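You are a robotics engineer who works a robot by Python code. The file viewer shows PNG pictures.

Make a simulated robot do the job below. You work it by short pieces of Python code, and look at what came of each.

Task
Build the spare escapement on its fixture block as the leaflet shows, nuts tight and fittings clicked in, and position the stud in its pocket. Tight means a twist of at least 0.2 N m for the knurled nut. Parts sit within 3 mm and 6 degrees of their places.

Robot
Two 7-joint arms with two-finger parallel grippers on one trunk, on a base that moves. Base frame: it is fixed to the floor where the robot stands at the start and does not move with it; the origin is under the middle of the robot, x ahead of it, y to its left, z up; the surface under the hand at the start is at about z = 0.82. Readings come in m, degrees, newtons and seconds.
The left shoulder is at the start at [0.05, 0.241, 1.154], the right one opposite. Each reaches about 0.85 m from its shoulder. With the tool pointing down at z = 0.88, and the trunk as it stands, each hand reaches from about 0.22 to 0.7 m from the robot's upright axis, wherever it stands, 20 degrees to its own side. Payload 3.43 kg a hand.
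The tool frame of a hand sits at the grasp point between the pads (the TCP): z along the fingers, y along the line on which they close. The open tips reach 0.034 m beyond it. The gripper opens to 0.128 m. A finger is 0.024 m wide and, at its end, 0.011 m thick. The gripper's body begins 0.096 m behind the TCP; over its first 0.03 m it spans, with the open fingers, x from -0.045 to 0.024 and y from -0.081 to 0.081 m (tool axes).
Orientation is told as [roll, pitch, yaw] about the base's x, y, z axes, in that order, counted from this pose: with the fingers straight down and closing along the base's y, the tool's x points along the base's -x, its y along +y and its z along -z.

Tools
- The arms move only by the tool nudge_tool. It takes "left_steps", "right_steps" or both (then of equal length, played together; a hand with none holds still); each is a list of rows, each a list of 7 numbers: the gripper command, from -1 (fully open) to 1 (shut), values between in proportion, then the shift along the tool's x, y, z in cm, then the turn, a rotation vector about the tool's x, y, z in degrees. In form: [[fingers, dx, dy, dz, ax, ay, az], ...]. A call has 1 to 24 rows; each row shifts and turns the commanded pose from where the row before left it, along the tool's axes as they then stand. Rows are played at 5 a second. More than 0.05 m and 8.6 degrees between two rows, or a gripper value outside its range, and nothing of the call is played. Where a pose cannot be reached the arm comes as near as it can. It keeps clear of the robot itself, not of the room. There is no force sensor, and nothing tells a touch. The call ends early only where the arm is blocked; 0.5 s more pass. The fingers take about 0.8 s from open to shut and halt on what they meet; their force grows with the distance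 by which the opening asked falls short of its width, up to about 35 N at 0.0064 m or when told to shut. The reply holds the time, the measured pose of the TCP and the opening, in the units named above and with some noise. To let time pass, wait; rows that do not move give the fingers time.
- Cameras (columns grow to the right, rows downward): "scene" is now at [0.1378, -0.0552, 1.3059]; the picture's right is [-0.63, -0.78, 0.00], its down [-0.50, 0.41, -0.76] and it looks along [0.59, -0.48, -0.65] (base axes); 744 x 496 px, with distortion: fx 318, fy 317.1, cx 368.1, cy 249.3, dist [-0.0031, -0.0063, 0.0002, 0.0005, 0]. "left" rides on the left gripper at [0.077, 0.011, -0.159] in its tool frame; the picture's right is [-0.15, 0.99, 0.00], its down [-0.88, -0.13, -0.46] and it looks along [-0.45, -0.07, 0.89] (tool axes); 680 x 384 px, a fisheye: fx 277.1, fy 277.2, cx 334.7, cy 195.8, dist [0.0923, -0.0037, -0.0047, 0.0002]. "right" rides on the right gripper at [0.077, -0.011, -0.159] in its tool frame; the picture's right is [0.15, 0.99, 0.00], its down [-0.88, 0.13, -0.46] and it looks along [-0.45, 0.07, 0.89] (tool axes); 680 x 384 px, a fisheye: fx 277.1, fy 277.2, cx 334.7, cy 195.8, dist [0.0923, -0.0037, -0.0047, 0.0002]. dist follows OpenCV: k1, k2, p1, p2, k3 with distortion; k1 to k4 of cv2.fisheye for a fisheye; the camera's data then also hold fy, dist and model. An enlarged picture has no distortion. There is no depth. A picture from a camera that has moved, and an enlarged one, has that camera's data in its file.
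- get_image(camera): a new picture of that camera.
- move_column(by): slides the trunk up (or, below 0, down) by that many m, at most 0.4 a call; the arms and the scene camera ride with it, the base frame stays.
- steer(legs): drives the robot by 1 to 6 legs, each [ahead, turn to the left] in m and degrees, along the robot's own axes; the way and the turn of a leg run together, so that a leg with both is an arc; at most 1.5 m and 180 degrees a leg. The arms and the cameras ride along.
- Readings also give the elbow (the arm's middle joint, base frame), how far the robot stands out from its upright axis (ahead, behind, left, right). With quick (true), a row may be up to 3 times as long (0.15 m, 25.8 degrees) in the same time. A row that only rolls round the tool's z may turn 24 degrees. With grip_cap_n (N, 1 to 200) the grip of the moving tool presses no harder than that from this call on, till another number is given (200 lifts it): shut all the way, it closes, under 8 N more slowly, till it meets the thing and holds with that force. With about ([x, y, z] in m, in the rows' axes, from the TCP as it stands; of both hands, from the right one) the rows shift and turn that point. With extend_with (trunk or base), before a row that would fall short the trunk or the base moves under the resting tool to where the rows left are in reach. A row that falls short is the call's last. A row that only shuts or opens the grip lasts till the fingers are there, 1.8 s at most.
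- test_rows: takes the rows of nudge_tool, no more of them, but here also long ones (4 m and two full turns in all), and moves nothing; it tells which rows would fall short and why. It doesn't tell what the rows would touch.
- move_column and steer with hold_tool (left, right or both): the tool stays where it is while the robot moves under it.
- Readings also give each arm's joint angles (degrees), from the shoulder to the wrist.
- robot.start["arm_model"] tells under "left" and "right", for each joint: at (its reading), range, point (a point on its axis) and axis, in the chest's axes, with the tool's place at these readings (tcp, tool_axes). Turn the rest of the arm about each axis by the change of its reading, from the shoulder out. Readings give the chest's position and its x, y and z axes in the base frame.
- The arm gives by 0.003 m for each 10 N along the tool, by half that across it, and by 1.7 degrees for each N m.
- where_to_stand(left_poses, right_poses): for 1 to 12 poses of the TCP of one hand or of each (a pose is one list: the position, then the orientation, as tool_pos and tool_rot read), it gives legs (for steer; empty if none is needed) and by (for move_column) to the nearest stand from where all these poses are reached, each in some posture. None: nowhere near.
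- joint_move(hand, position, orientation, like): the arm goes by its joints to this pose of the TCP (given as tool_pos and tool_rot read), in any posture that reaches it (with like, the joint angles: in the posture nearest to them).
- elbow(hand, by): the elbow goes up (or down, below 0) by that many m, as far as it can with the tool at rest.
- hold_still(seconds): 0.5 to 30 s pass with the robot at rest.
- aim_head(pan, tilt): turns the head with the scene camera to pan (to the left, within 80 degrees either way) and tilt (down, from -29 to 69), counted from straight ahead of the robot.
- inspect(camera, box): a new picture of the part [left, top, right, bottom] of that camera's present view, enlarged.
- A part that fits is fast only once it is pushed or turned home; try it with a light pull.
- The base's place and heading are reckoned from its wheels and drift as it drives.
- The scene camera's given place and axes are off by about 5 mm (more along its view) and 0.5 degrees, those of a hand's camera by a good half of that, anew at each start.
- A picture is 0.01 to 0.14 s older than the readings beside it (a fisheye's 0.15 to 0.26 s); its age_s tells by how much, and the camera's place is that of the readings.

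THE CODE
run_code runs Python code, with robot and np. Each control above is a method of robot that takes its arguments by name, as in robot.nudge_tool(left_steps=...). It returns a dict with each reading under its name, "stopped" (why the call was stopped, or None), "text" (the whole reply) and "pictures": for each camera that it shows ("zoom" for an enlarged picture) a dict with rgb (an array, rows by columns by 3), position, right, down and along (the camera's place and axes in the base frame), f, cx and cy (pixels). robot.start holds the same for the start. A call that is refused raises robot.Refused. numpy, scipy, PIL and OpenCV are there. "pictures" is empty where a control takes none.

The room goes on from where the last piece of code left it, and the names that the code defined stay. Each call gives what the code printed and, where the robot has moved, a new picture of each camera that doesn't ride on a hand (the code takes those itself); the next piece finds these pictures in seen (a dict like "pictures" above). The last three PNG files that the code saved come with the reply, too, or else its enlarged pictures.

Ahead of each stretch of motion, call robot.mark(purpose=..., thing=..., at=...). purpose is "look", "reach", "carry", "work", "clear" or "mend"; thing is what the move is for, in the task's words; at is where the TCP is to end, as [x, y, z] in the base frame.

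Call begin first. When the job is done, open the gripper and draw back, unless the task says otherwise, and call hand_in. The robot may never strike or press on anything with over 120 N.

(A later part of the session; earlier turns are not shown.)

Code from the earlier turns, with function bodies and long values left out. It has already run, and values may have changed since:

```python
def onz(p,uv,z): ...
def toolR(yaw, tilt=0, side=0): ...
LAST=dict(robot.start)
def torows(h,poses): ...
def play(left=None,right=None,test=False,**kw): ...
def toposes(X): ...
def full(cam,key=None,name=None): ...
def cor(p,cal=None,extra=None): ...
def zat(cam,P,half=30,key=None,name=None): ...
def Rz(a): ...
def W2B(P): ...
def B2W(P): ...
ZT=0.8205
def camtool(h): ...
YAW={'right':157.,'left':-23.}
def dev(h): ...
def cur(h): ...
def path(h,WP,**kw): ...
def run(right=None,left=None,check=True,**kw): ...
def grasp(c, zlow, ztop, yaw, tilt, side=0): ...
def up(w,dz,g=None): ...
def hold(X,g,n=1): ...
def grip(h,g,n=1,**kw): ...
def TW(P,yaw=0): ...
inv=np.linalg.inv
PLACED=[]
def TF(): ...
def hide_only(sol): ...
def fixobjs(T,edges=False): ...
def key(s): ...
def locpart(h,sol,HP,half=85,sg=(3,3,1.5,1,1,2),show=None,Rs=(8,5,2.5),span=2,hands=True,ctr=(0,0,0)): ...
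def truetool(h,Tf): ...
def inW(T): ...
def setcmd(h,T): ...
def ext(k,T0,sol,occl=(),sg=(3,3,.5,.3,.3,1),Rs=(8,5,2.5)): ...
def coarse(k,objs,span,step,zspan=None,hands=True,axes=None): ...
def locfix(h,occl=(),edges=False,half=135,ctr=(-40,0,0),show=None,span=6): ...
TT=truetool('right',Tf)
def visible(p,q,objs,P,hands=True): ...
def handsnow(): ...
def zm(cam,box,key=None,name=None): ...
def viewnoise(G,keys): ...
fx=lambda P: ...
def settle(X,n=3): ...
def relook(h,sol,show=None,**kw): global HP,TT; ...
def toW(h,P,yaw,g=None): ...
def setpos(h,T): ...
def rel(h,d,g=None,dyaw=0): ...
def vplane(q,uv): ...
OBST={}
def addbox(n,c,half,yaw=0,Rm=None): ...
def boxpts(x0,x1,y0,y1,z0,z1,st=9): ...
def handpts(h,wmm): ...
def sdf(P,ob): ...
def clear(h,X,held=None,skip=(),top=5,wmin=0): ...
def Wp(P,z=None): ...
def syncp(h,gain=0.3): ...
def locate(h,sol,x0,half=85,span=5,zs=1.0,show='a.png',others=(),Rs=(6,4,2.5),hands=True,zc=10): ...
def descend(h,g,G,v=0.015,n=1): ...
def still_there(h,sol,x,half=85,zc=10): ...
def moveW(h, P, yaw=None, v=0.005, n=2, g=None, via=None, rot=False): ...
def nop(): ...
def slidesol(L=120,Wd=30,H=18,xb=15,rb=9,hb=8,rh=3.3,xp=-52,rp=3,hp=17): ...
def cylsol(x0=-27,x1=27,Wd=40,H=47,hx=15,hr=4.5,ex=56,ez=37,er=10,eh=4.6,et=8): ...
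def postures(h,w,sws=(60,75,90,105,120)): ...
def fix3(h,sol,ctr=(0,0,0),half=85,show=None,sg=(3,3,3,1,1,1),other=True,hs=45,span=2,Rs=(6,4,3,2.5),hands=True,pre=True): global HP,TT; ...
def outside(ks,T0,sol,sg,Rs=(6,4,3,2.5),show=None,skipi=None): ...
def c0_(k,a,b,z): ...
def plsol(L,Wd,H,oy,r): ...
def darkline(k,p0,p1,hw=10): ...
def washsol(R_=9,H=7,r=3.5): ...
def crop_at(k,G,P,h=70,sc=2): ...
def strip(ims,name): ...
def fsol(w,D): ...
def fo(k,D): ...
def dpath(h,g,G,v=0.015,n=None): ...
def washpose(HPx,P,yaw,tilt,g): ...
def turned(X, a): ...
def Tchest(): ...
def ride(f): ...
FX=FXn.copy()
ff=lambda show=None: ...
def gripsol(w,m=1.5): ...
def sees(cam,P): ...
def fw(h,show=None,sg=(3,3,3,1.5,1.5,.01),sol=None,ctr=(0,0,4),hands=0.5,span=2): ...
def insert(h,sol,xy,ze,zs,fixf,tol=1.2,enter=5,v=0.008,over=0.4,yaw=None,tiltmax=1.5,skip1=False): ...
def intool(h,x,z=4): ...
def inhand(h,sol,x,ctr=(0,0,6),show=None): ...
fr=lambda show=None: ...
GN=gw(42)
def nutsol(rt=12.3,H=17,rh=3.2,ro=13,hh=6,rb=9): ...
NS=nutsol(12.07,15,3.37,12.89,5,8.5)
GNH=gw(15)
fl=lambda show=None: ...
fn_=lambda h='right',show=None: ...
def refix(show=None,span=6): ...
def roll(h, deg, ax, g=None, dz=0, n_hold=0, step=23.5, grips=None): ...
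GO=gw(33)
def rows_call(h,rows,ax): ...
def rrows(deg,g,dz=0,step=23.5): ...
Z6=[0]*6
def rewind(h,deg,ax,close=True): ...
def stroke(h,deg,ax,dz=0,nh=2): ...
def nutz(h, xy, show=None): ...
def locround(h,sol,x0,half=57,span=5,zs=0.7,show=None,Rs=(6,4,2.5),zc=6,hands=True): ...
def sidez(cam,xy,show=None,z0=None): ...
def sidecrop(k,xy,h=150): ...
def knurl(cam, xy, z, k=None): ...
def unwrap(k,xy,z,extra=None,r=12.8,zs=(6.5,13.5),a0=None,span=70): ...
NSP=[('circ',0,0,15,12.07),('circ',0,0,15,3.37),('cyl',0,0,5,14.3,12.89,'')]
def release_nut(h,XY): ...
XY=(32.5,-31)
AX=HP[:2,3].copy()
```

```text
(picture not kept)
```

```python
PLACED.append((inv(TF())@TW([*XY,42.75]),NSP)); addbox('nFR',[*XY,50],[13,13,8])
print(LAST['text'][:1500])
print({k:(np.round(v[0]),np.round(v[1])) for k,v in OBST.items()})
zat('scene',W2B([37.2,387.1,-62]),25,'nB0','a.png')
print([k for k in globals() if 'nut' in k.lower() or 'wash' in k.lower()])
```

```text
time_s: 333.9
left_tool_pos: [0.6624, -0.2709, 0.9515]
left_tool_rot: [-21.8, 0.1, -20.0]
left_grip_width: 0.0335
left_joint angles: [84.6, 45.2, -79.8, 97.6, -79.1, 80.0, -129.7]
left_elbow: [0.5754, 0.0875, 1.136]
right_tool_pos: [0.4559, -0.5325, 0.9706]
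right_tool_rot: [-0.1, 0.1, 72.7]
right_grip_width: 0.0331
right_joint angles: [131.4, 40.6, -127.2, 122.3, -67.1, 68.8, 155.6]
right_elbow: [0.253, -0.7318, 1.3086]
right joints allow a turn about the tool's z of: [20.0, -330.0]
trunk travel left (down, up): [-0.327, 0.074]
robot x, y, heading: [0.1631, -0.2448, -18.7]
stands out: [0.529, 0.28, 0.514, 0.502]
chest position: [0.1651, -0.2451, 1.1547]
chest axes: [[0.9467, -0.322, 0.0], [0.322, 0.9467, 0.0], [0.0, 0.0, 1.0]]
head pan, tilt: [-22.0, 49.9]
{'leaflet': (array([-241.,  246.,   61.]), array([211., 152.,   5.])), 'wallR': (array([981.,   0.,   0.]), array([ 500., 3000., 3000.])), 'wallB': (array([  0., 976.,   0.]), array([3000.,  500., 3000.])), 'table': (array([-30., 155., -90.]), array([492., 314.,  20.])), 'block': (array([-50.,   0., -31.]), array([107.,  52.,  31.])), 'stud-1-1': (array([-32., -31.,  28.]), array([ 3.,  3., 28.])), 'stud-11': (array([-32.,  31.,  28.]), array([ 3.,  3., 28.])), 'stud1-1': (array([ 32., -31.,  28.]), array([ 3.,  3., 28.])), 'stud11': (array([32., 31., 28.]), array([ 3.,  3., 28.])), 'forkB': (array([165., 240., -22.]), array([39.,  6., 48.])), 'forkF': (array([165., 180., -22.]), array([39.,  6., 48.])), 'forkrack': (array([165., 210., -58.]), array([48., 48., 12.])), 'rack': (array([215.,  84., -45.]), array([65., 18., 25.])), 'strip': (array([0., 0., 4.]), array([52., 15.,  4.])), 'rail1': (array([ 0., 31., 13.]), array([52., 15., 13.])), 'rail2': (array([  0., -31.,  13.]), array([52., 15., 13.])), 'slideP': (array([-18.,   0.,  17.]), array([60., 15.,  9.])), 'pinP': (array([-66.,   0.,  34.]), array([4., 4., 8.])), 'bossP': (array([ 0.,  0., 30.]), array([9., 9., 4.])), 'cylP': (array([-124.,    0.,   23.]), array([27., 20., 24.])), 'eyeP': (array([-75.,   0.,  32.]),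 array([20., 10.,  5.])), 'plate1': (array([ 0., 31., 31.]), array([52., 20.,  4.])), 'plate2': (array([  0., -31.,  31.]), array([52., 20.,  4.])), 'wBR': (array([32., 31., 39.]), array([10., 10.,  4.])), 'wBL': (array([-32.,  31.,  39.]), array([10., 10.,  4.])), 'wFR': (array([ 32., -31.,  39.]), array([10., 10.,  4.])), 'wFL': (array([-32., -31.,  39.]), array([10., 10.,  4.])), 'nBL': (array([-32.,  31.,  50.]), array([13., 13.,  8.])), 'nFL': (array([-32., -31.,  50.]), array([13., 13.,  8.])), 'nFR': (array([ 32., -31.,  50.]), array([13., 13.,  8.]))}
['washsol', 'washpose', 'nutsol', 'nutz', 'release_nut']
at 334 s; pictures: a.png
```

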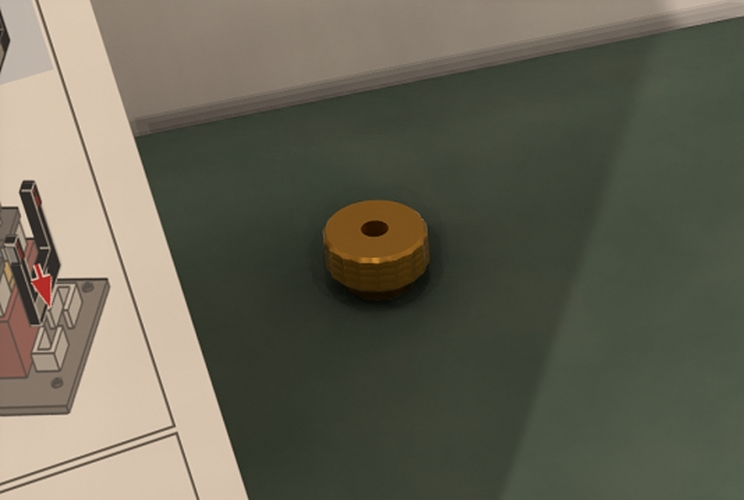

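```python
x0=np.r_[W2B([37.2,387.1,-69.5])*1000,0]; x0[2]=ZT*1000
xB=locround('scene',NS,x0,half=22,span=4,zc=8,show='a.png'); print(B2W(xB[:3]/1000))
print('robot in W',B2W([0.1631,-0.2448,0]))
def tryg(yaw,tilt,side=0):
    g=grasp(xB[:2]/1000,ZT+0.004,ZT+0.015,yaw,tilt,side); w=np.r_[g,GN]
    r=robot.test_rows(right_steps=torows('right',toposes([w])))
    return w,r['text']
for yaw in (175,185,195,205):
  for tilt in (-30,-35,-40,-45):
    try:
        w,t=tryg(yaw,tilt)
        P=handpts('right',42); P=B2W(P@toolR(*w[3:6]).T/1000+w[:3])
        print(yaw,tilt,'leaflet %.0f wallB %.0f forkB %.0f table %.0f'%tuple(sdf(P,OBST[k]).min() for k in('leaflet','wallB','forkB','table')),t[-220:].replace('\n',' '))
    except Exception as e: print(yaw,tilt,e)
```

```text
found [ 846.91 -681.33  819.06    0.  ] off [ 0.4   0.34 -0.28  0.  ] good 0.95 of 64
[ 36.7443 387.3534 -69.7493]
robot in W [-135.1477 -405.4935 -888.8101]
175 -30 leaflet 26 wallB 64 forkB 64 table 4 d fall short: row 1 (row 1: the arm is stretched; short by 0.008 m and 2.0 degrees; the last pose is in reach with the trunk moved by -0.1 m; with extend_with the robot looks for a place from which the rows are in reach)
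175 -35 leaflet 27 wallB 64 forkB 51 table 4 every row is in reach
175 -40 leaflet 28 wallB 64 forkB 36 table 4 every row is in reach
175 -45 leaflet 29 wallB 64 forkB 21 table 4 every row is in reach
185 -30 leaflet 36 wallB 60 forkB 61 table 4 re; it does with the base 0.1 m ahead and 0.0 to the left; it does with the tool turned by [-16.0, -23.0, -11.0] degrees about the base axes; with extend_with the robot looks for a place from which the rows are in reach)
185 -35 leaflet 39 wallB 59 forkB 48 table 4 every row is in reach
185 -40 leaflet 41 wallB 59 forkB 34 table 4 every row is in reach
185 -45 leaflet 43 wallB 59 forkB 21 table 4 every row is in reach
195 -30 leaflet 47 wallB 56 forkB 62 table 4 re; it does with the base 0.1 m ahead and 0.0 to the left; it does with the tool turned by [-12.0, -25.0, -11.0] degrees about the base axes; with extend_with the robot looks for a place from which the rows are in reach)
195 -35 leaflet 50 wallB 56 forkB 49 table 4 re; it does with the base 0.1 m ahead and 0.0 to the left; it does with the tool turned by [-11.0, -25.0, -12.0] degrees about the base axes; with extend_with the robot looks for a place from which the rows are in reach)
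195 -40 leaflet 53 wallB 56 forkB 35 table 4 every row is in reach
195 -45 leaflet 56 wallB 56 forkB 22 table 4 every row is in reach
205 -30 leaflet 57 wallB 54 forkB 62 table 4 ; short by 0.036 m and 11.0 degrees; no clear posture reaches the last pose from here; it does with the base 0.1 m ahead and 0.0 to the left; with extend_with the robot looks for a place from which the rows are in reach)
205 -35 leaflet 61 wallB 54 forkB 50 table 4 ere; it does with the base 0.1 m ahead and 0.0 to the left; it does with the tool turned by [-7.0, -27.0, -12.0] degrees about the base axes; with extend_with the robot looks for a place from which the rows are in reach)
205 -40 leaflet 66 wallB 54 forkB 37 table 4 ere; it does with the base 0.1 m ahead and 0.0 to the left; it does with the tool turned by [-6.0, -26.0, -14.0] degrees about the base axes; with extend_with the robot looks for a place from which the rows are in reach)
205 -45 leaflet 71 wallB 54 forkB 22 table 4 d fall short: row 1 (row 1: the arm is stretched; short by 0.011 m and 4.0 degrees; the last pose is in reach with the trunk moved by -0.1 m; with extend_with the robot looks for a place from which the rows are in reach)
at 334 s; pictures: scene, a.png
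```

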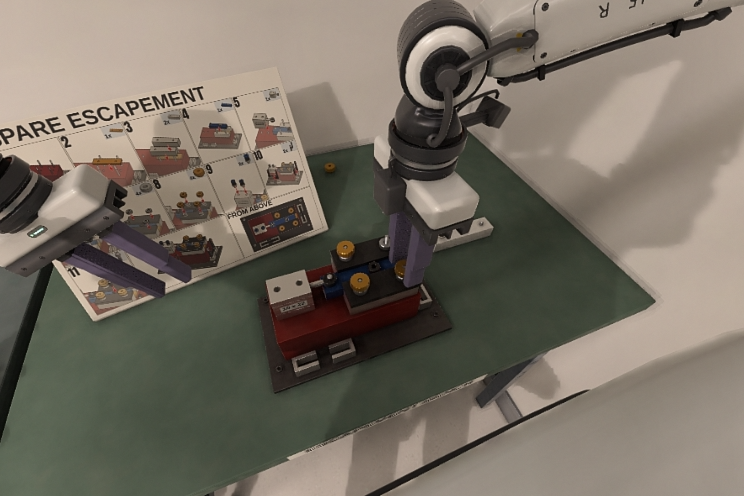

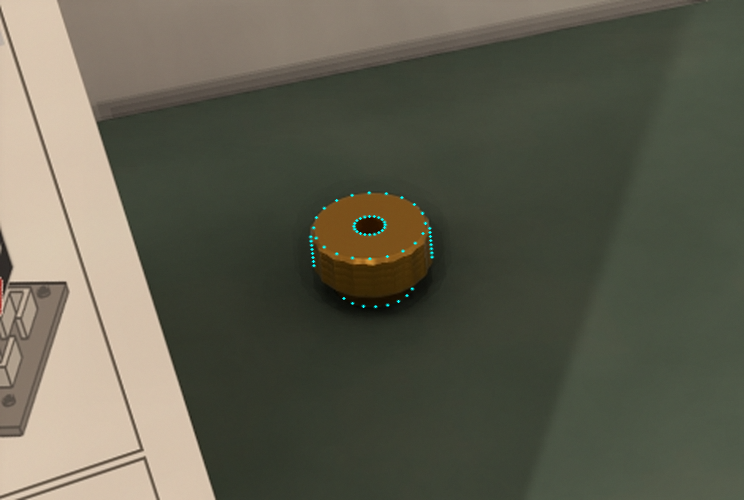

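```python
gB=grasp(xB[:2]/1000,ZT+0.003,ZT+0.015,185,-38)
c0=cur('right'); print(B2W(c0[:3]),c0[3:], B2W(gB[:3]))
pre=np.r_[gB[:6],GN]; pre[:3]+=Rz(FX[3])@np.array([4,-9,36])/1000
w1=up(c0,0.035,GO); 
w2=np.r_[W2B([55,130,135]),130,-14,0,GN]
w3=np.r_[W2B([62,300,70]),180,-35,0,GN]
X=settle(path('right',[w1,w2,w3,pre],v=0.035),3)
clear('right',X,top=8)
play(right=toposes(X),test=True)
postures('right',pre)
for yw in (235,250,265,283):
    w=np.r_[grasp(W2B([32.5,31,0])[:2],W2B([0,0,49.8])[2],W2B([0,0,61.8])[2],yw,-38),GNH]; print(yw); postures('right',w)
nop()
```

```text
[ 34.2469 -31.0148  79.4184] [73.     -0.      0.      0.4852] [ 42.5083 375.1709 -32.2853]
  clearance: nFR 3@0, wFR 6@0, plate2 11@0, stud1-1 13@0, bossP 16@0, plate1 17@0, slideP 19@0, rail2 19@0  rows 23
test: every row is in reach
   sw 60 [72, 19, -58, 40, -115, 55, -10] elbow [180. -57. 185.]
   sw 75 [77, 21, -74, 40, -102, 50, -8] elbow [189. -55. 205.]
   sw 90 [82, 22, -90, 40, -88, 45, -7] elbow [192. -52. 227.]
   sw 105 [88, 21, -106, 40, -73, 40, -9] elbow [189. -49. 249.]
   sw 120 [93, 19, -122, 40, -56, 35, -12] elbow [181. -46. 270.]
235
   sw 60 [38, 58, -25, 118, -86, 83, -28] elbow [ 359. -220.  142.]
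   sw 75 [55, 68, -48, 118, -78, 70, -30] elbow [ 383. -226.  203.]
   sw 90 [91, 73, -91, 118, -69, 58, -34] elbow [ 391. -229.  268.]
   sw 105 [127, 68, -132, 118, -57, 46, -42] elbow [ 383. -228.  333.]
250
   sw 60 [46, 55, -32, 109, -79, 89, -45] elbow [ 349. -195.  150.]
   sw 75 [63, 64, -56, 109, -70, 77, -49] elbow [ 372. -200.  207.]
   sw 90 [91, 68, -90, 109, -60, 66, -54] elbow [ 379. -203.  268.]
   sw 105 [119, 64, -125, 109, -47, 56, -63] elbow [ 371. -202.  329.]
265
   sw 60 [54, 51, -40, 99, -74, 96, -60] elbow [ 332. -165.  159.]
   sw 75 [69, 58, -62, 99, -65, 86, -64] elbow [ 353. -170.  212.]
   sw 90 [91, 61, -90, 99, -54, 76, -70] elbow [ 360. -172.  268.]
   sw 105 [112, 58, -119, 99, -42, 67, -79] elbow [ 353. -171.  324.]
   sw 120 [127, 51, -141, 99, -28, 61, -89] elbow [ 332. -167.  377.]
283
   sw 60 [62, 44, -47, 87, -72, 106, -77] elbow [ 304. -129.  170.]
   sw 75 [75, 50, -67, 87, -62, 97, -81] elbow [ 323. -132.  217.]
   sw 90 [91, 52, -90, 87, -52, 88, -87] elbow [ 330. -133.  268.]
   sw 105 [106, 50, -113, 87, -40, 80, -94] elbow [ 323. -133.  319.]
   sw 120 [119, 44, -134, 87, -28, 75, -103] elbow [ 304. -131.  366.]
at 334 s; pictures: scene, n.png
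```

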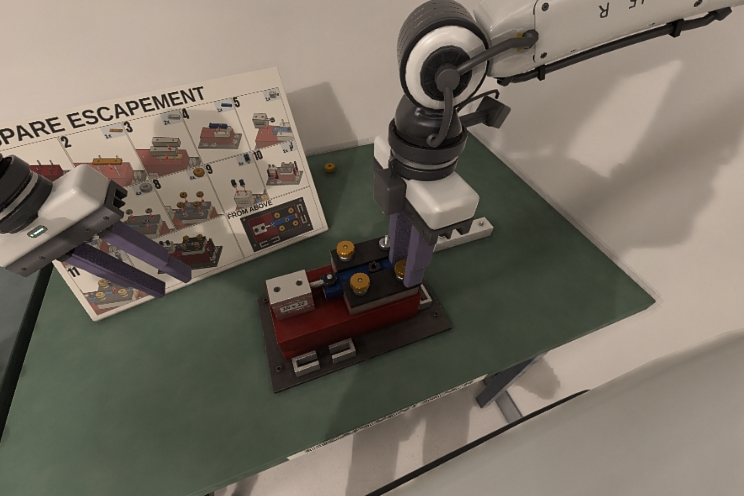

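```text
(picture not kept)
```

```python
w1=up(c0,0.042,GO)
X=settle(path('right',[w1,w2,w3,pre],v=0.035),3)
clear('right',X,skip=[k for k in OBST if k not in('leaflet','wallB','forkB','forkF','forkrack','rack','table','nBL','stud11')],top=8)
robot.mark(purpose='reach',thing='knurled nut',at=gB[:3].tolist())
run(right=X); dev('right')
xB2=locround('right',NS,xB,half=57,span=5,zc=8,show='a.png'); print(B2W(xB2[:3]/1000)); full('right',name='b.png')
```

```text
clearance: stud11 31@0, table 39@21, leaflet 39@21, nBL 46@0, forkB 46@15, forkF 59@13, wallB 68@21, forkrack 99@16  rows 24
right dev W mm [-2.79  1.28  2.33] deg [ 0.06  0.15 -0.29] | reading-cam [-0.15  1.1   0.64] w 41.7 q [87, 20, -104, 39, -74, 41, -8] elbow W [185. -49. 248.] chest 1.156 t 338.8
  found [ 847.13 -679.93  819.21    0.  ] off [0.22 1.4  0.15 0.  ] good 1.00 of 56
[ 35.3605 387.0715 -69.6038]
at 339 s; pictures: scene, a.png, b.png
```

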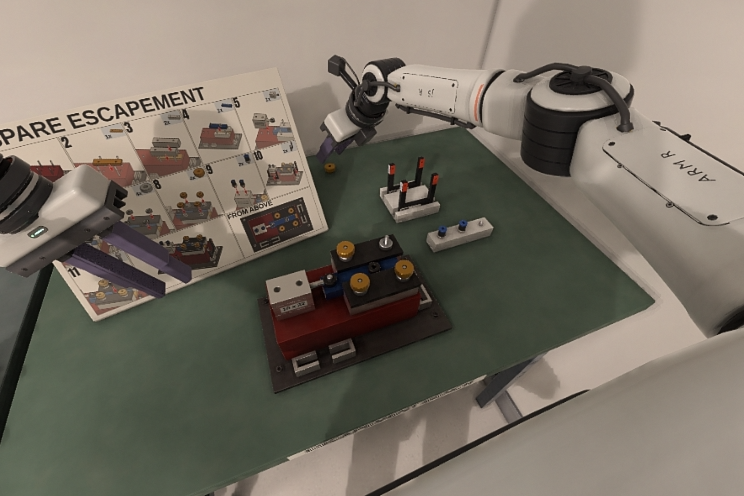

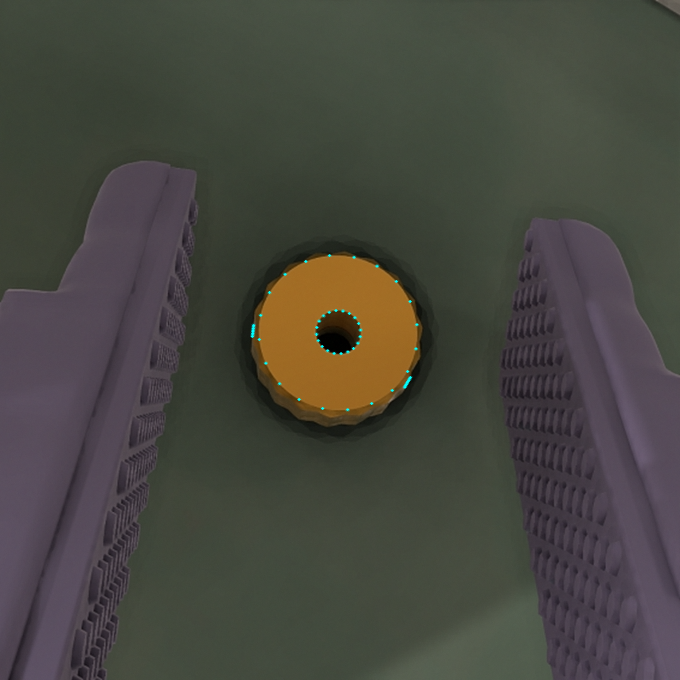

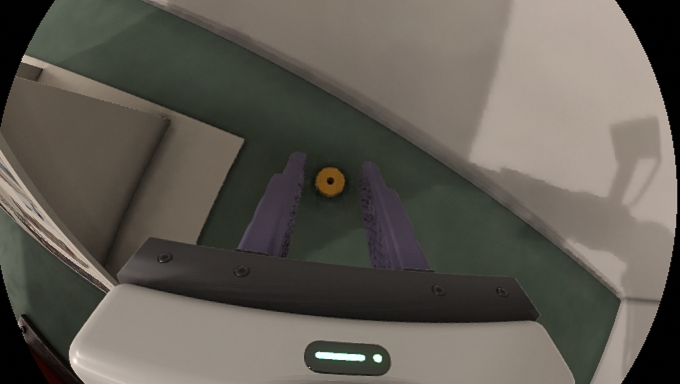

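```python
full('scene')
zat('scene',W2B([-40,0,0]),75,'Sfix')
zat('scene',W2B([215,84,-40]),28,'Srack','a.png')
zat('scene',W2B([165,210,-20]),42,'Sforks','b.png')
zat('scene',W2B([-112,-69,-50]),28,'SholdF','c.png')
zat('scene',W2B([76,0,-50]),25,'SholdR')
for i,P in enumerate([[190,84,-35],[225,84,-35],[262,84,-38]]): zat('scene',W2B(P),21,'Sr%d'%i)
zat('scene',W2B([165,180,-20]),28,'SforkF'); zat('scene',W2B([165,240,-20]),28,'SforkB')
```

```text
at 339 s; pictures: a.png, b.png, c.png
```

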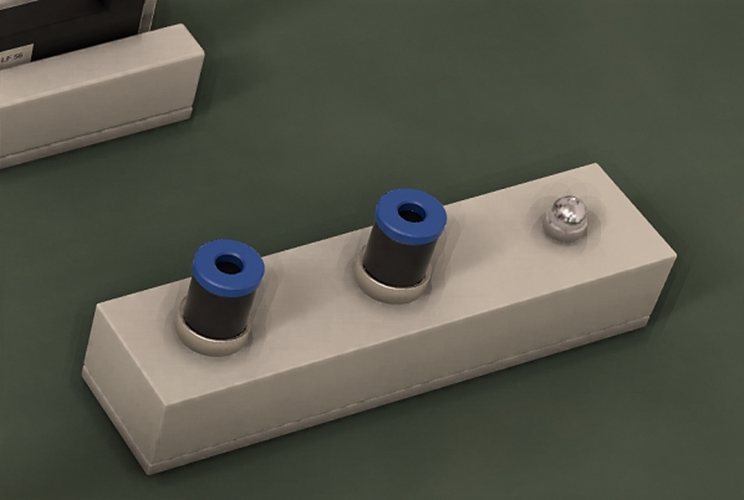

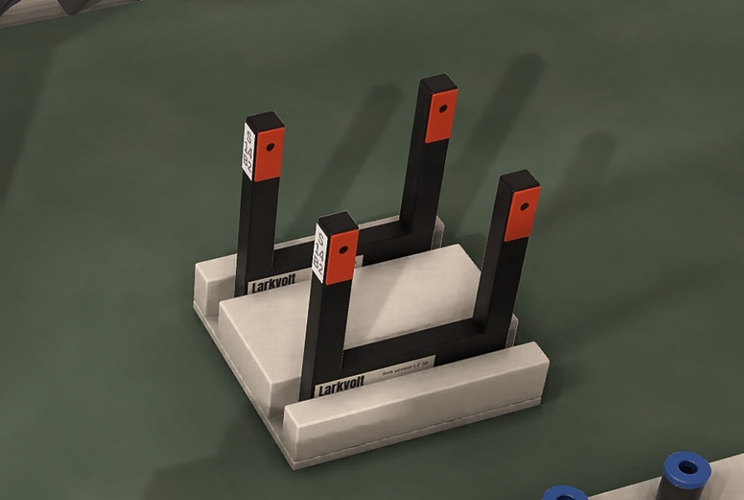

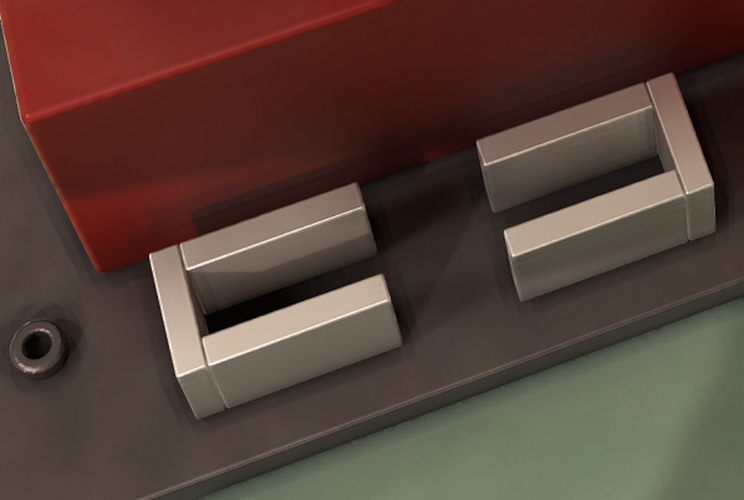

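```python
gB=grasp(xB2[:2]/1000,xB2[2]/1000+0.003,xB2[2]/1000+0.015,185,-38)
robot.mark(purpose='reach',thing='knurled nut',at=gB[:3].tolist())
descend('right',gB,GN,v=0.015,n=3); dev('right')
xB3=locround('right',NS,xB2,half=57,span=3,zc=8,show='a.png',zs=3,hands=0.5)
p_,R_=camtool('right'); print('nut centre(z+10) in tool',R_.T@(xB3[:3]/1000+[0,0,.010]-p_)*1000,'planned',toolR(185,-38).T@(xB2[:3]/1000+[0,0,.010]-gB[:3])*1000)
```

```text
right dev W mm [ 1.36 -0.87  0.14] deg [ 0.    0.02 -0.26] | reading-cam [ 0.47 -0.37  0.78] w 41.7 q [82, 15, -101, 29, -72, 40, -16] elbow W [158. -49. 221.] chest 1.156 t 340.3
  found [ 846.65 -680.41  818.37    0.  ] off [-0.47 -0.48 -0.84  0.  ] good 0.89 of 56
nut centre(z+10) in tool [-6.0678 -0.4895 31.0035] planned [-6.1136 -0.     29.7158]
at 340 s; pictures: scene, a.png
```

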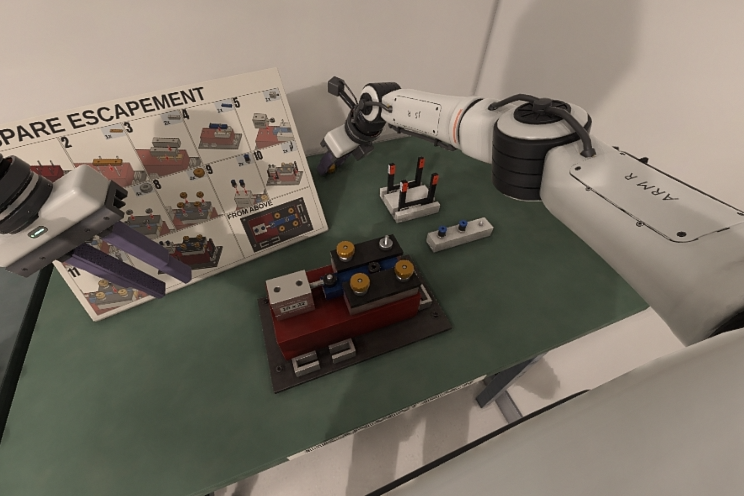

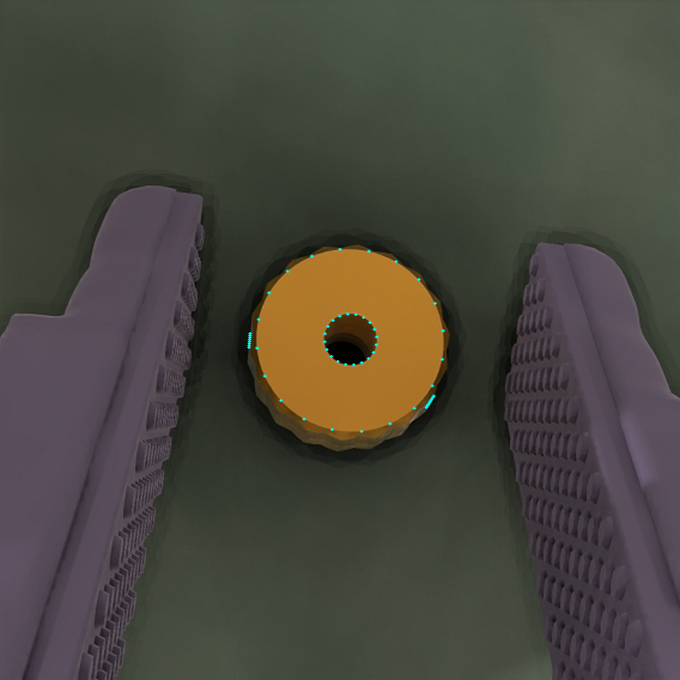

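```python
grip('right',GNH,n=1); 
run(right=hold(cur('right'),GNH,1),check=False)
print(LAST['right_grip_width'])
HP=inhand('right',NS,xB3,ctr=(0,0,10),show='a.png')
```

```text
0.0248
  P400: 52/56 edges, median |e| 0.17 px, inl 0.83
  part moved in hand by [ 0.14 -0.28  0.07 -0.21  0.04  0.  ]
  in hand [-12.23   0.29  38.94]
at 341 s; pictures: scene, a.png
```

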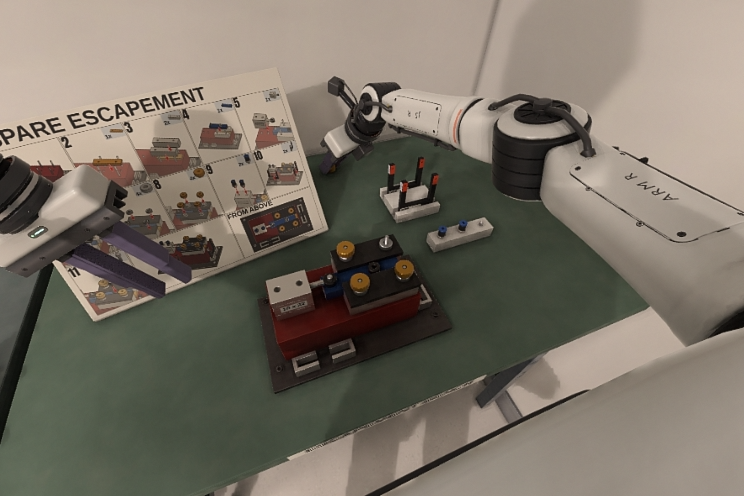

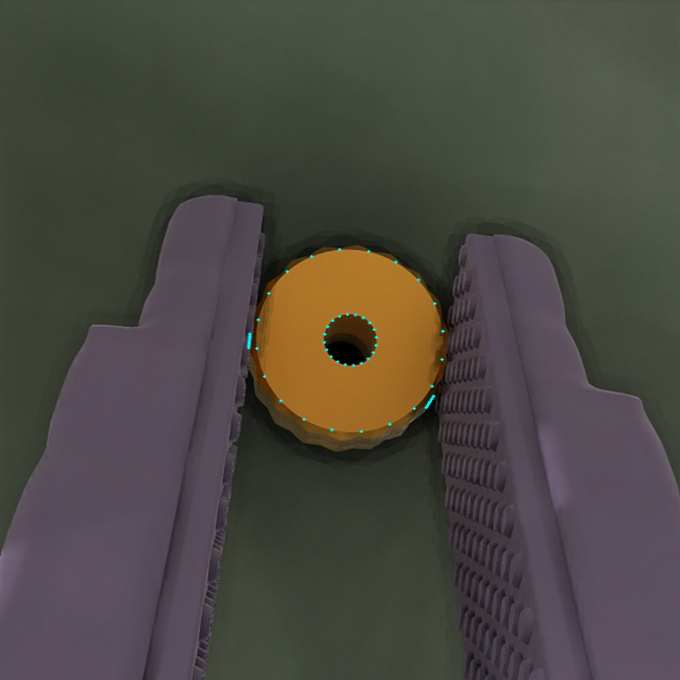

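```python
XY=(32.5,31)
ws=[rel('right',[4,-9,40]), washpose(HP,[55,290,48],197,-38,GNH), washpose(HP,[44,110,84],260,-38,GNH), washpose(HP,[32.5,31,66],283,-38,GNH)]
X=settle(path('right',ws,v=0.035),3)
held=(HP,boxpts(-13,13,-13,13,0,15))
clear('right',X,held=held,skip=['table'],top=8,wmin=24)
ok=play(right=toposes(X),test=True)
if ok:
    robot.mark(purpose='carry',thing='knurled nut',at=washpose(HP,[32.5,31,47],283,-38,GNH)[:3].tolist())
    run(right=X); dev('right'); s=fn_('right','a.png')
```

```text
clearance: stud11 10@18, wBR 23@18, plate1 31@18, nFR 32@18, nBL 35@18, bossP 37@18, leaflet 37@1, forkB 39@0  rows 21
test: every row is in reach
right dev W mm [ 3.75 -1.81  0.94] deg [-0.27  0.16  0.16] | reading-cam [-0.62  2.17 -1.26] w 24.8 q [94, 52, -91, 86, -50, 90, -87] elbow W [ 331. -134.  279.] chest 1.155 t 345.7
  in-hand change [-0.29  0.21  0.94  0.27 -0.16  0.2 ] sd [0.12 0.13 0.07 0.51 0.43 0.01]
part in W [  36.45   29.31   66.76    0.14   -0.34 -151.17]
at 346 s; pictures: scene, a.png
```

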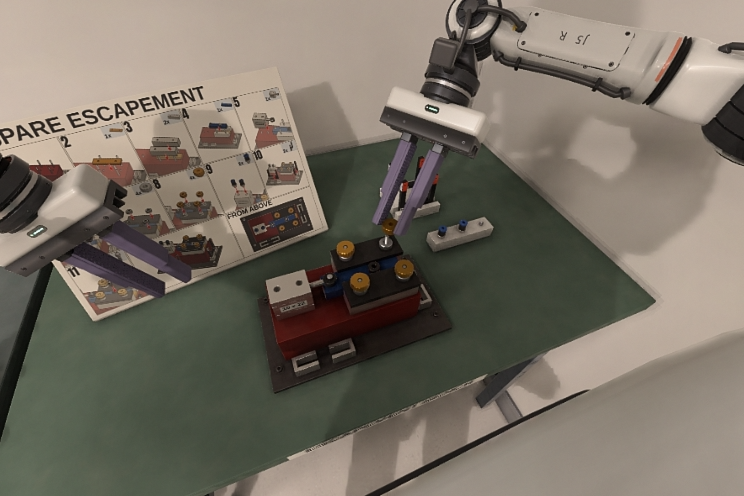

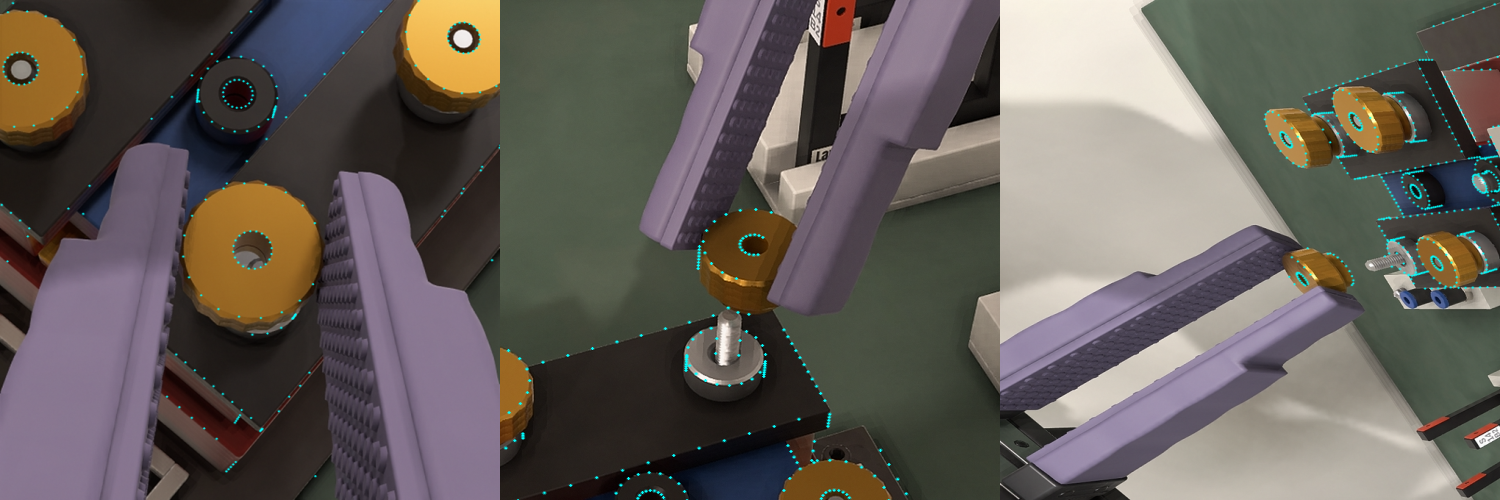

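```python
s=insert('right',NS,XY,56,None,lambda:fn_('right'),tiltmax=3)
print(s); nop()
```

```text
true minus cmd W [ 3.72 -1.48 -0.25] [-0.25  0.18 -0.03]
  in-hand change [ 0.02  0.31 -0.23  0.32 -0.06  0.13] sd [0.12 0.14 0.07 0.52 0.43 0.01]
part in W [  32.48   31.37   58.72    0.42   -0.28 -151.14]
  true minus cmd W [-0.43  0.78  0.46] [-0.16  0.09 -0.13]
  in-hand change [-0.05  0.27 -0.03  0.16  0.01  0.17] sd [0.12 0.13 0.07 0.52 0.43 0.01]
part in W [  32.78   30.54   50.95    0.59   -0.33 -151.01]
[  32.78   30.54   50.95    0.59   -0.33 -151.01]
at 348 s; pictures: scene, n.png
```

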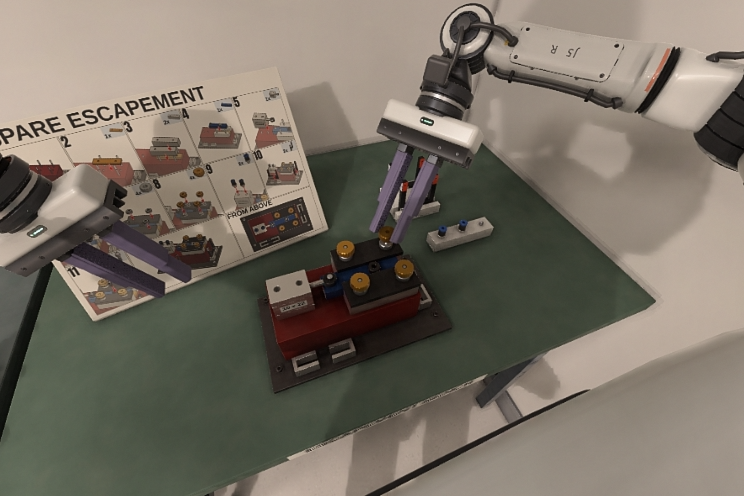

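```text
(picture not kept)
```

```python
moveW('right',[32.6,30.8,46.4],None,v=0.003,n=3); s=fn_('right')
assert abs(s[2]-46.8)<0.8
setpos('right',TT); c=cur('right')
Pn=W2B([*XY,s[2]+10]); v0=toolR(*c[3:6]).T@(Pn-c[:3]); v1=np.array([0,0,0.0272])
ws=[]
for f_ in np.linspace(0,1,13)[1:]:
    a_=c[3:6]*(1-f_)+np.array([380,0,0])*f_; ws.append(np.r_[Pn-toolR(*a_)@(v0*(1-f_)+v1*f_),a_,GN])
X=np.vstack([hold(c,GN,1),settle(path('right',ws,v=0.02,w=7.5),3)]); X[:,6]=GN
clear('right',X,top=6,wmin=40); play(right=toposes(X),test=True); nop()
```

```text
true minus cmd W [ 0.31 -0.52 -0.06] [-0.19  0.14 -0.17]
  in-hand change [-0.2   0.23  0.25 -0.14  0.09  0.14] sd [0.12 0.12 0.07 0.49 0.43 0.01]
part in W [  32.44   30.87   46.87    0.45   -0.24 -150.85]
  true minus cmd W [-0.29 -0.02  0.2 ] [-0.19  0.14 -0.15]
  clearance: wBR 9@0, plate1 14@9, nFR 14@2, bossP 16@17, nBL 16@6, stud11 16@0  rows 20
test: every row is in reach
at 350 s; pictures: scene, n.png
```

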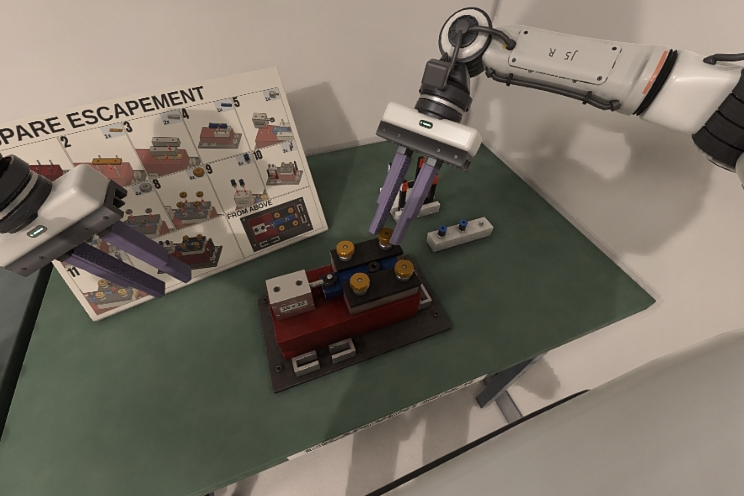

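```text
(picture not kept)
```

```python
robot.mark(purpose='reach',thing='knurled nut',at=X[-1][:3].tolist())
run(right=X); dev('right'); print(LAST['right joints allow a turn about the tool\'s z of'] if 'right joints allow a turn about the tool\'s z of' in LAST else '')
nutz('right',XY,'a.png'); sidez('left',XY)
```

```text
right dev W mm [ 0.79  2.24 -1.09] deg [-0.18  0.15 -0.12] | reading-cam [-0.94 -1.24  0.11] w 42.1 q [98, 44, -90, 108, -82, 93, -154] elbow W [ 301. -103.  303.] chest 1.154 t 353.9
[330.0, -10.0]
  nut [-0.08 -0.03 47.44] | tool true-cmd [ 0.86  0.62 -0.23] [-0.18  0.1  -0.16] | nut in tool [-0.13  0.93 36.4 ] w 42.1 q7 -154 t 353.9
  side view (left): nut [ 0.    0.02 46.86]
at 354 s; pictures: scene, a.png
```

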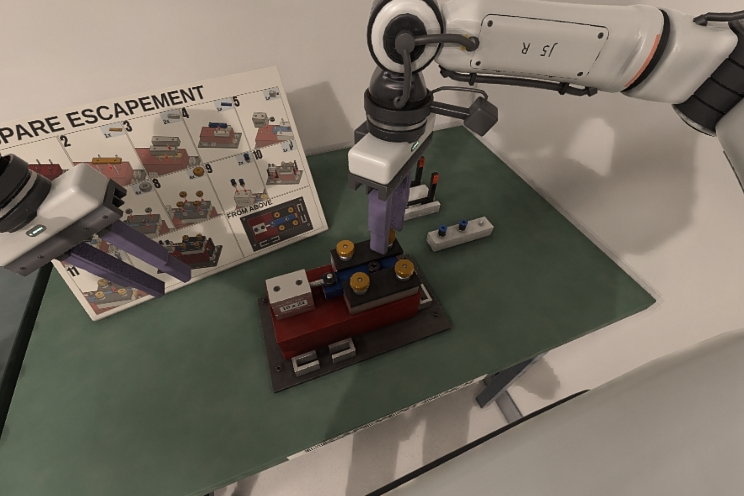

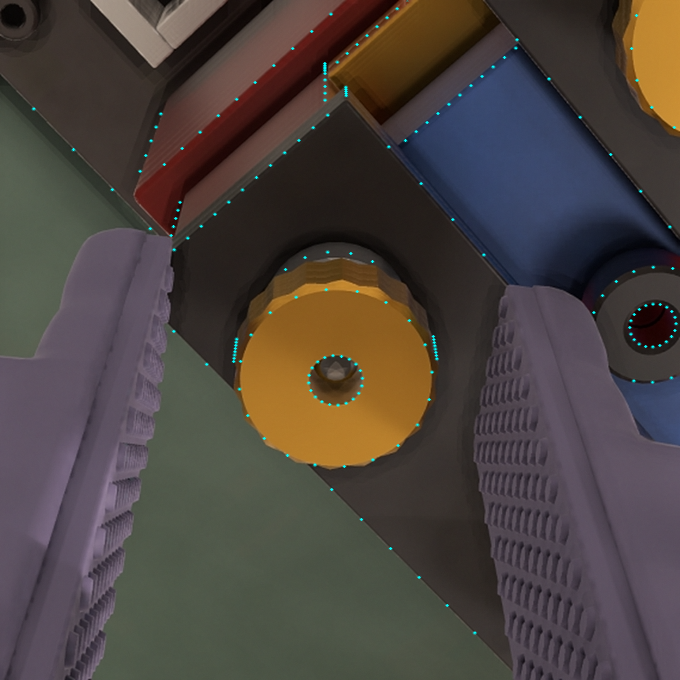

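```python
AX=np.array([-0.0003,0.0])
robot.mark(purpose='work',thing='knurled nut',at=cur('right')[:3].tolist())
rows_call('right',[[GO,0,0.07,0,0,0,0],[GNH]+Z6,[GNH,0,0,0.12,0,0,0]]+rrows(315,GNH,0.5)+[[GNH]+Z6]*2,AX)
nutz('right',XY); z2=sidez('left',XY)
assert z2<46.4
rewind('right',320,AX); stroke('right',320,AX,dz=0.6); nutz('right',XY); sidez('left',XY)
nop()
```

```text
nut [-0.05 -0.04 46.34] | tool true-cmd [0.44 0.35 0.5 ] [-0.11  0.05 -0.16] | nut in tool [ 0.02  0.03 36.54] w 24.8 q7 159 t 358.5
  side view (left): nut [ 0.01  0.01 45.97]
  nut [-0.05 -0.01 45.53] | tool true-cmd [0.88 0.32 0.3 ] [-0.09  0.02 -0.14] | nut in tool [-0.43  0.05 36.54] w 24.8 q7 159 t 367.2
  side view (left): nut [ 0.01 -0.01 45.06]
at 367 s; pictures: scene, n.png
```

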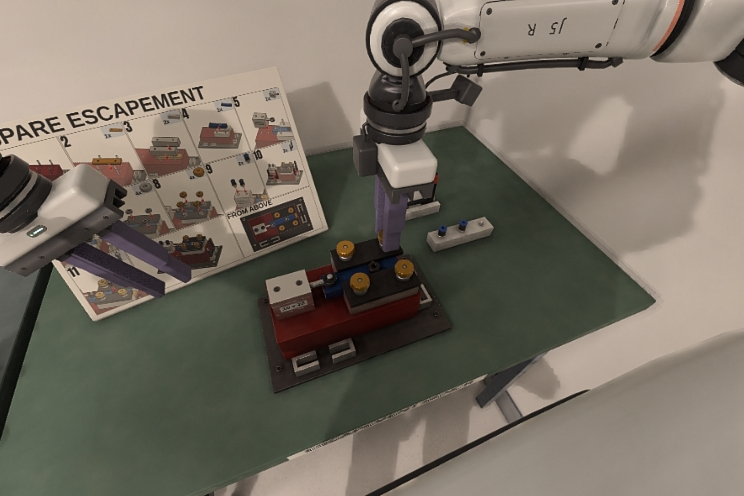

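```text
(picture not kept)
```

```python
for i in range(2):
    rewind('right',320,AX); stroke('right',320,AX,dz=0.7); z_,tw_=nutz('right',XY); z2=sidez('left',XY)
need=(z2-42.75)*360+75; print('need',need); need=float(min(320,need))
rewind('right',need,AX); stroke('right',need,AX,dz=0.4); z_,tw_=nutz('right',XY); z2=sidez('left',XY)
nop()
```

```text
nut [-0.05  0.   44.64] | tool true-cmd [0.46 0.38 1.24] [-0.09  0.09 -0.03] | nut in tool [ 0.03  0.06 37.67] w 24.3 q7 159 t 375.5
  side view (left): nut [ 0.    0.03 44.21]
  nut [ 0.06  0.06 41.34] | tool true-cmd [1.76 0.42 1.62] [0.07 0.04 0.01] | nut in tool [-1.27  0.33 40.65] w 24.5 q7 160 t 383.6
  side view (left): nut [ 0.    0.02 43.3 ]
need 273.83199733819765
  nut [ 0.03  0.02 41.92] | tool true-cmd [1.49 0.3  2.56] [0.15 0.23 0.48] | nut in tool [-0.88  0.22 40.61] w 24.3 q7 159 t 390.7
  side view (left): nut [-0.    0.02 42.82]
at 391 s; pictures: scene, n.png
```

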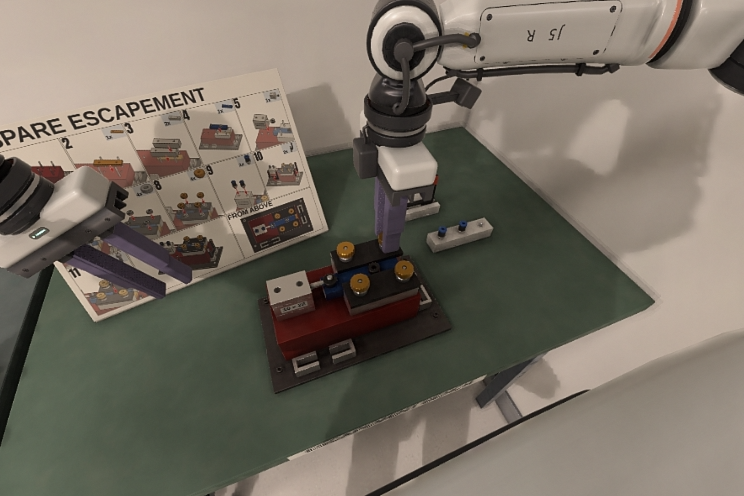

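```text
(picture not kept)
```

```python
tq=release_nut('right',XY); z2=sidez('left',XY,'a.png')
PLACED.append((inv(TF())@TW([*XY,42.75]),NSP)); addbox('nBR',[*XY,50],[13,13,8]); print(YAW['right'])
```

```text
nut [-0.08  0.06 43.33] | tool true-cmd [1.08 1.46 2.27] [ 0.12  0.2  -0.2 ] | nut in tool [-0.4   1.33 38.91] w 33.4 q7 160 t 391.9
spring-back -0.68 deg = 0.40 N m
  side view (left): nut [ 0.01 -0.09 42.78]
65.00000000000358
at 392 s; pictures: scene, a.png
```

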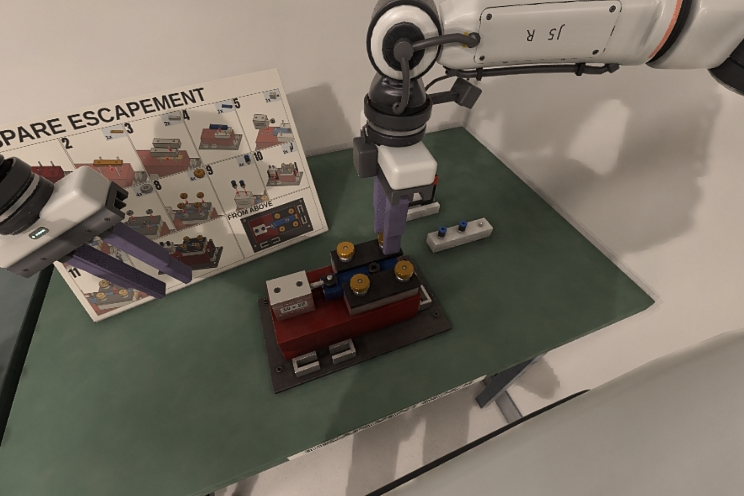

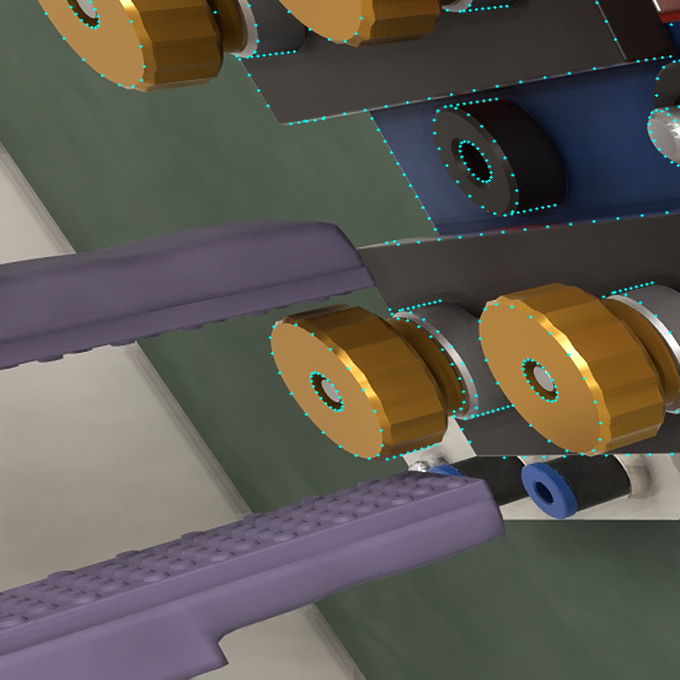

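```python
zm('scene',[212,145,312,212],'Lf9','a.png'); zm('scene',[222,190,322,257],'LfA','b.png'); full('right','Rnow','c.png')
```

```text
at 392 s; pictures: a.png, b.png, c.png
```

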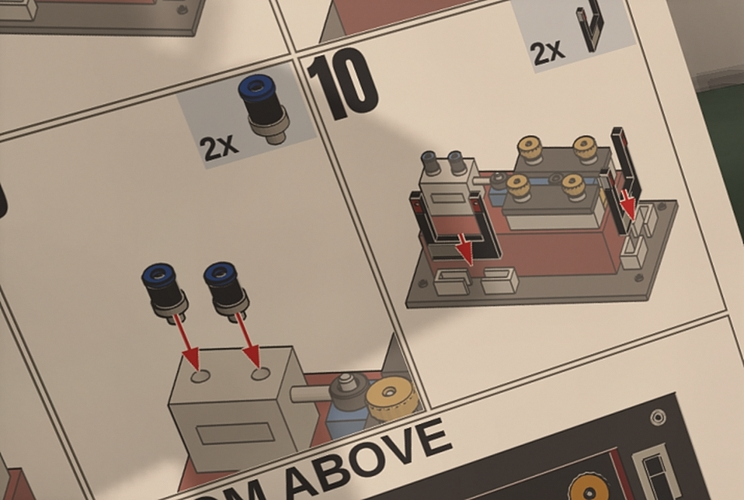

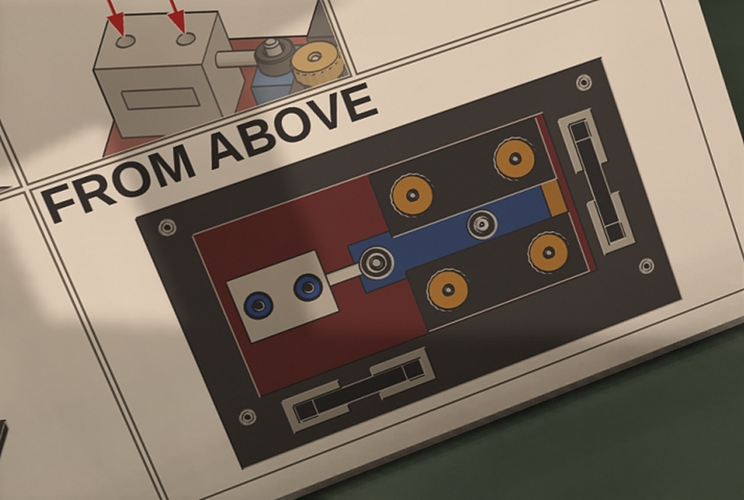

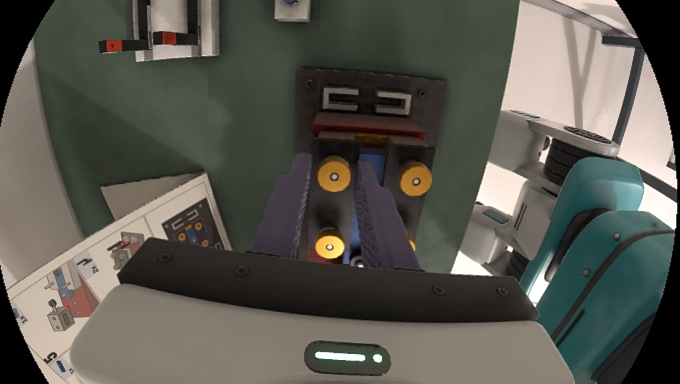

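```python
zat('right',W2B([76,0,-50]),57,'RholdR','a.png'); zat('right',W2B([-40,0,0]),135,'RfixA'); zat('right',W2B([165,200,-30]),60,'RforkA')
full('left','Lnow','b.png'); zat('left',W2B([-112,-69,-50]),57,'LholdF','c.png'); zat('left',W2B([-40,0,0]),85,'LfixA')
q=cor('Srack')
for uv in [(83,372),(149,474),(647,324)]: print('bottom',B2W(onz(q,np.array(uv,float),ZT)).round(1))
for zz in (-49.5,-47,-45.5,-44):
    print(zz,[B2W(onz(q,np.array(uv,float),W2B([0,0,zz])[2]))[:2].round(1).tolist() for uv in [(97,304),(165,406),(677,256),(597,163)]])
```

```text
bottom [153.7  97.4 -69.5]
bottom [153.5  65.4 -69.5]
bottom [283.3  65.9 -69.5]
-49.5 [[155.0, 99.5], [154.8, 67.6], [285.5, 67.8], [285.7, 99.8]]
-47 [[153.5, 97.6], [153.3, 65.8], [283.4, 66.0], [283.5, 97.8]]
-45.5 [[152.6, 96.4], [152.5, 64.7], [282.1, 64.9], [282.2, 96.6]]
-44 [[151.8, 95.2], [151.6, 63.6], [280.8, 63.8], [280.9, 95.5]]
at 392 s; pictures: a.png, b.png, c.png
```

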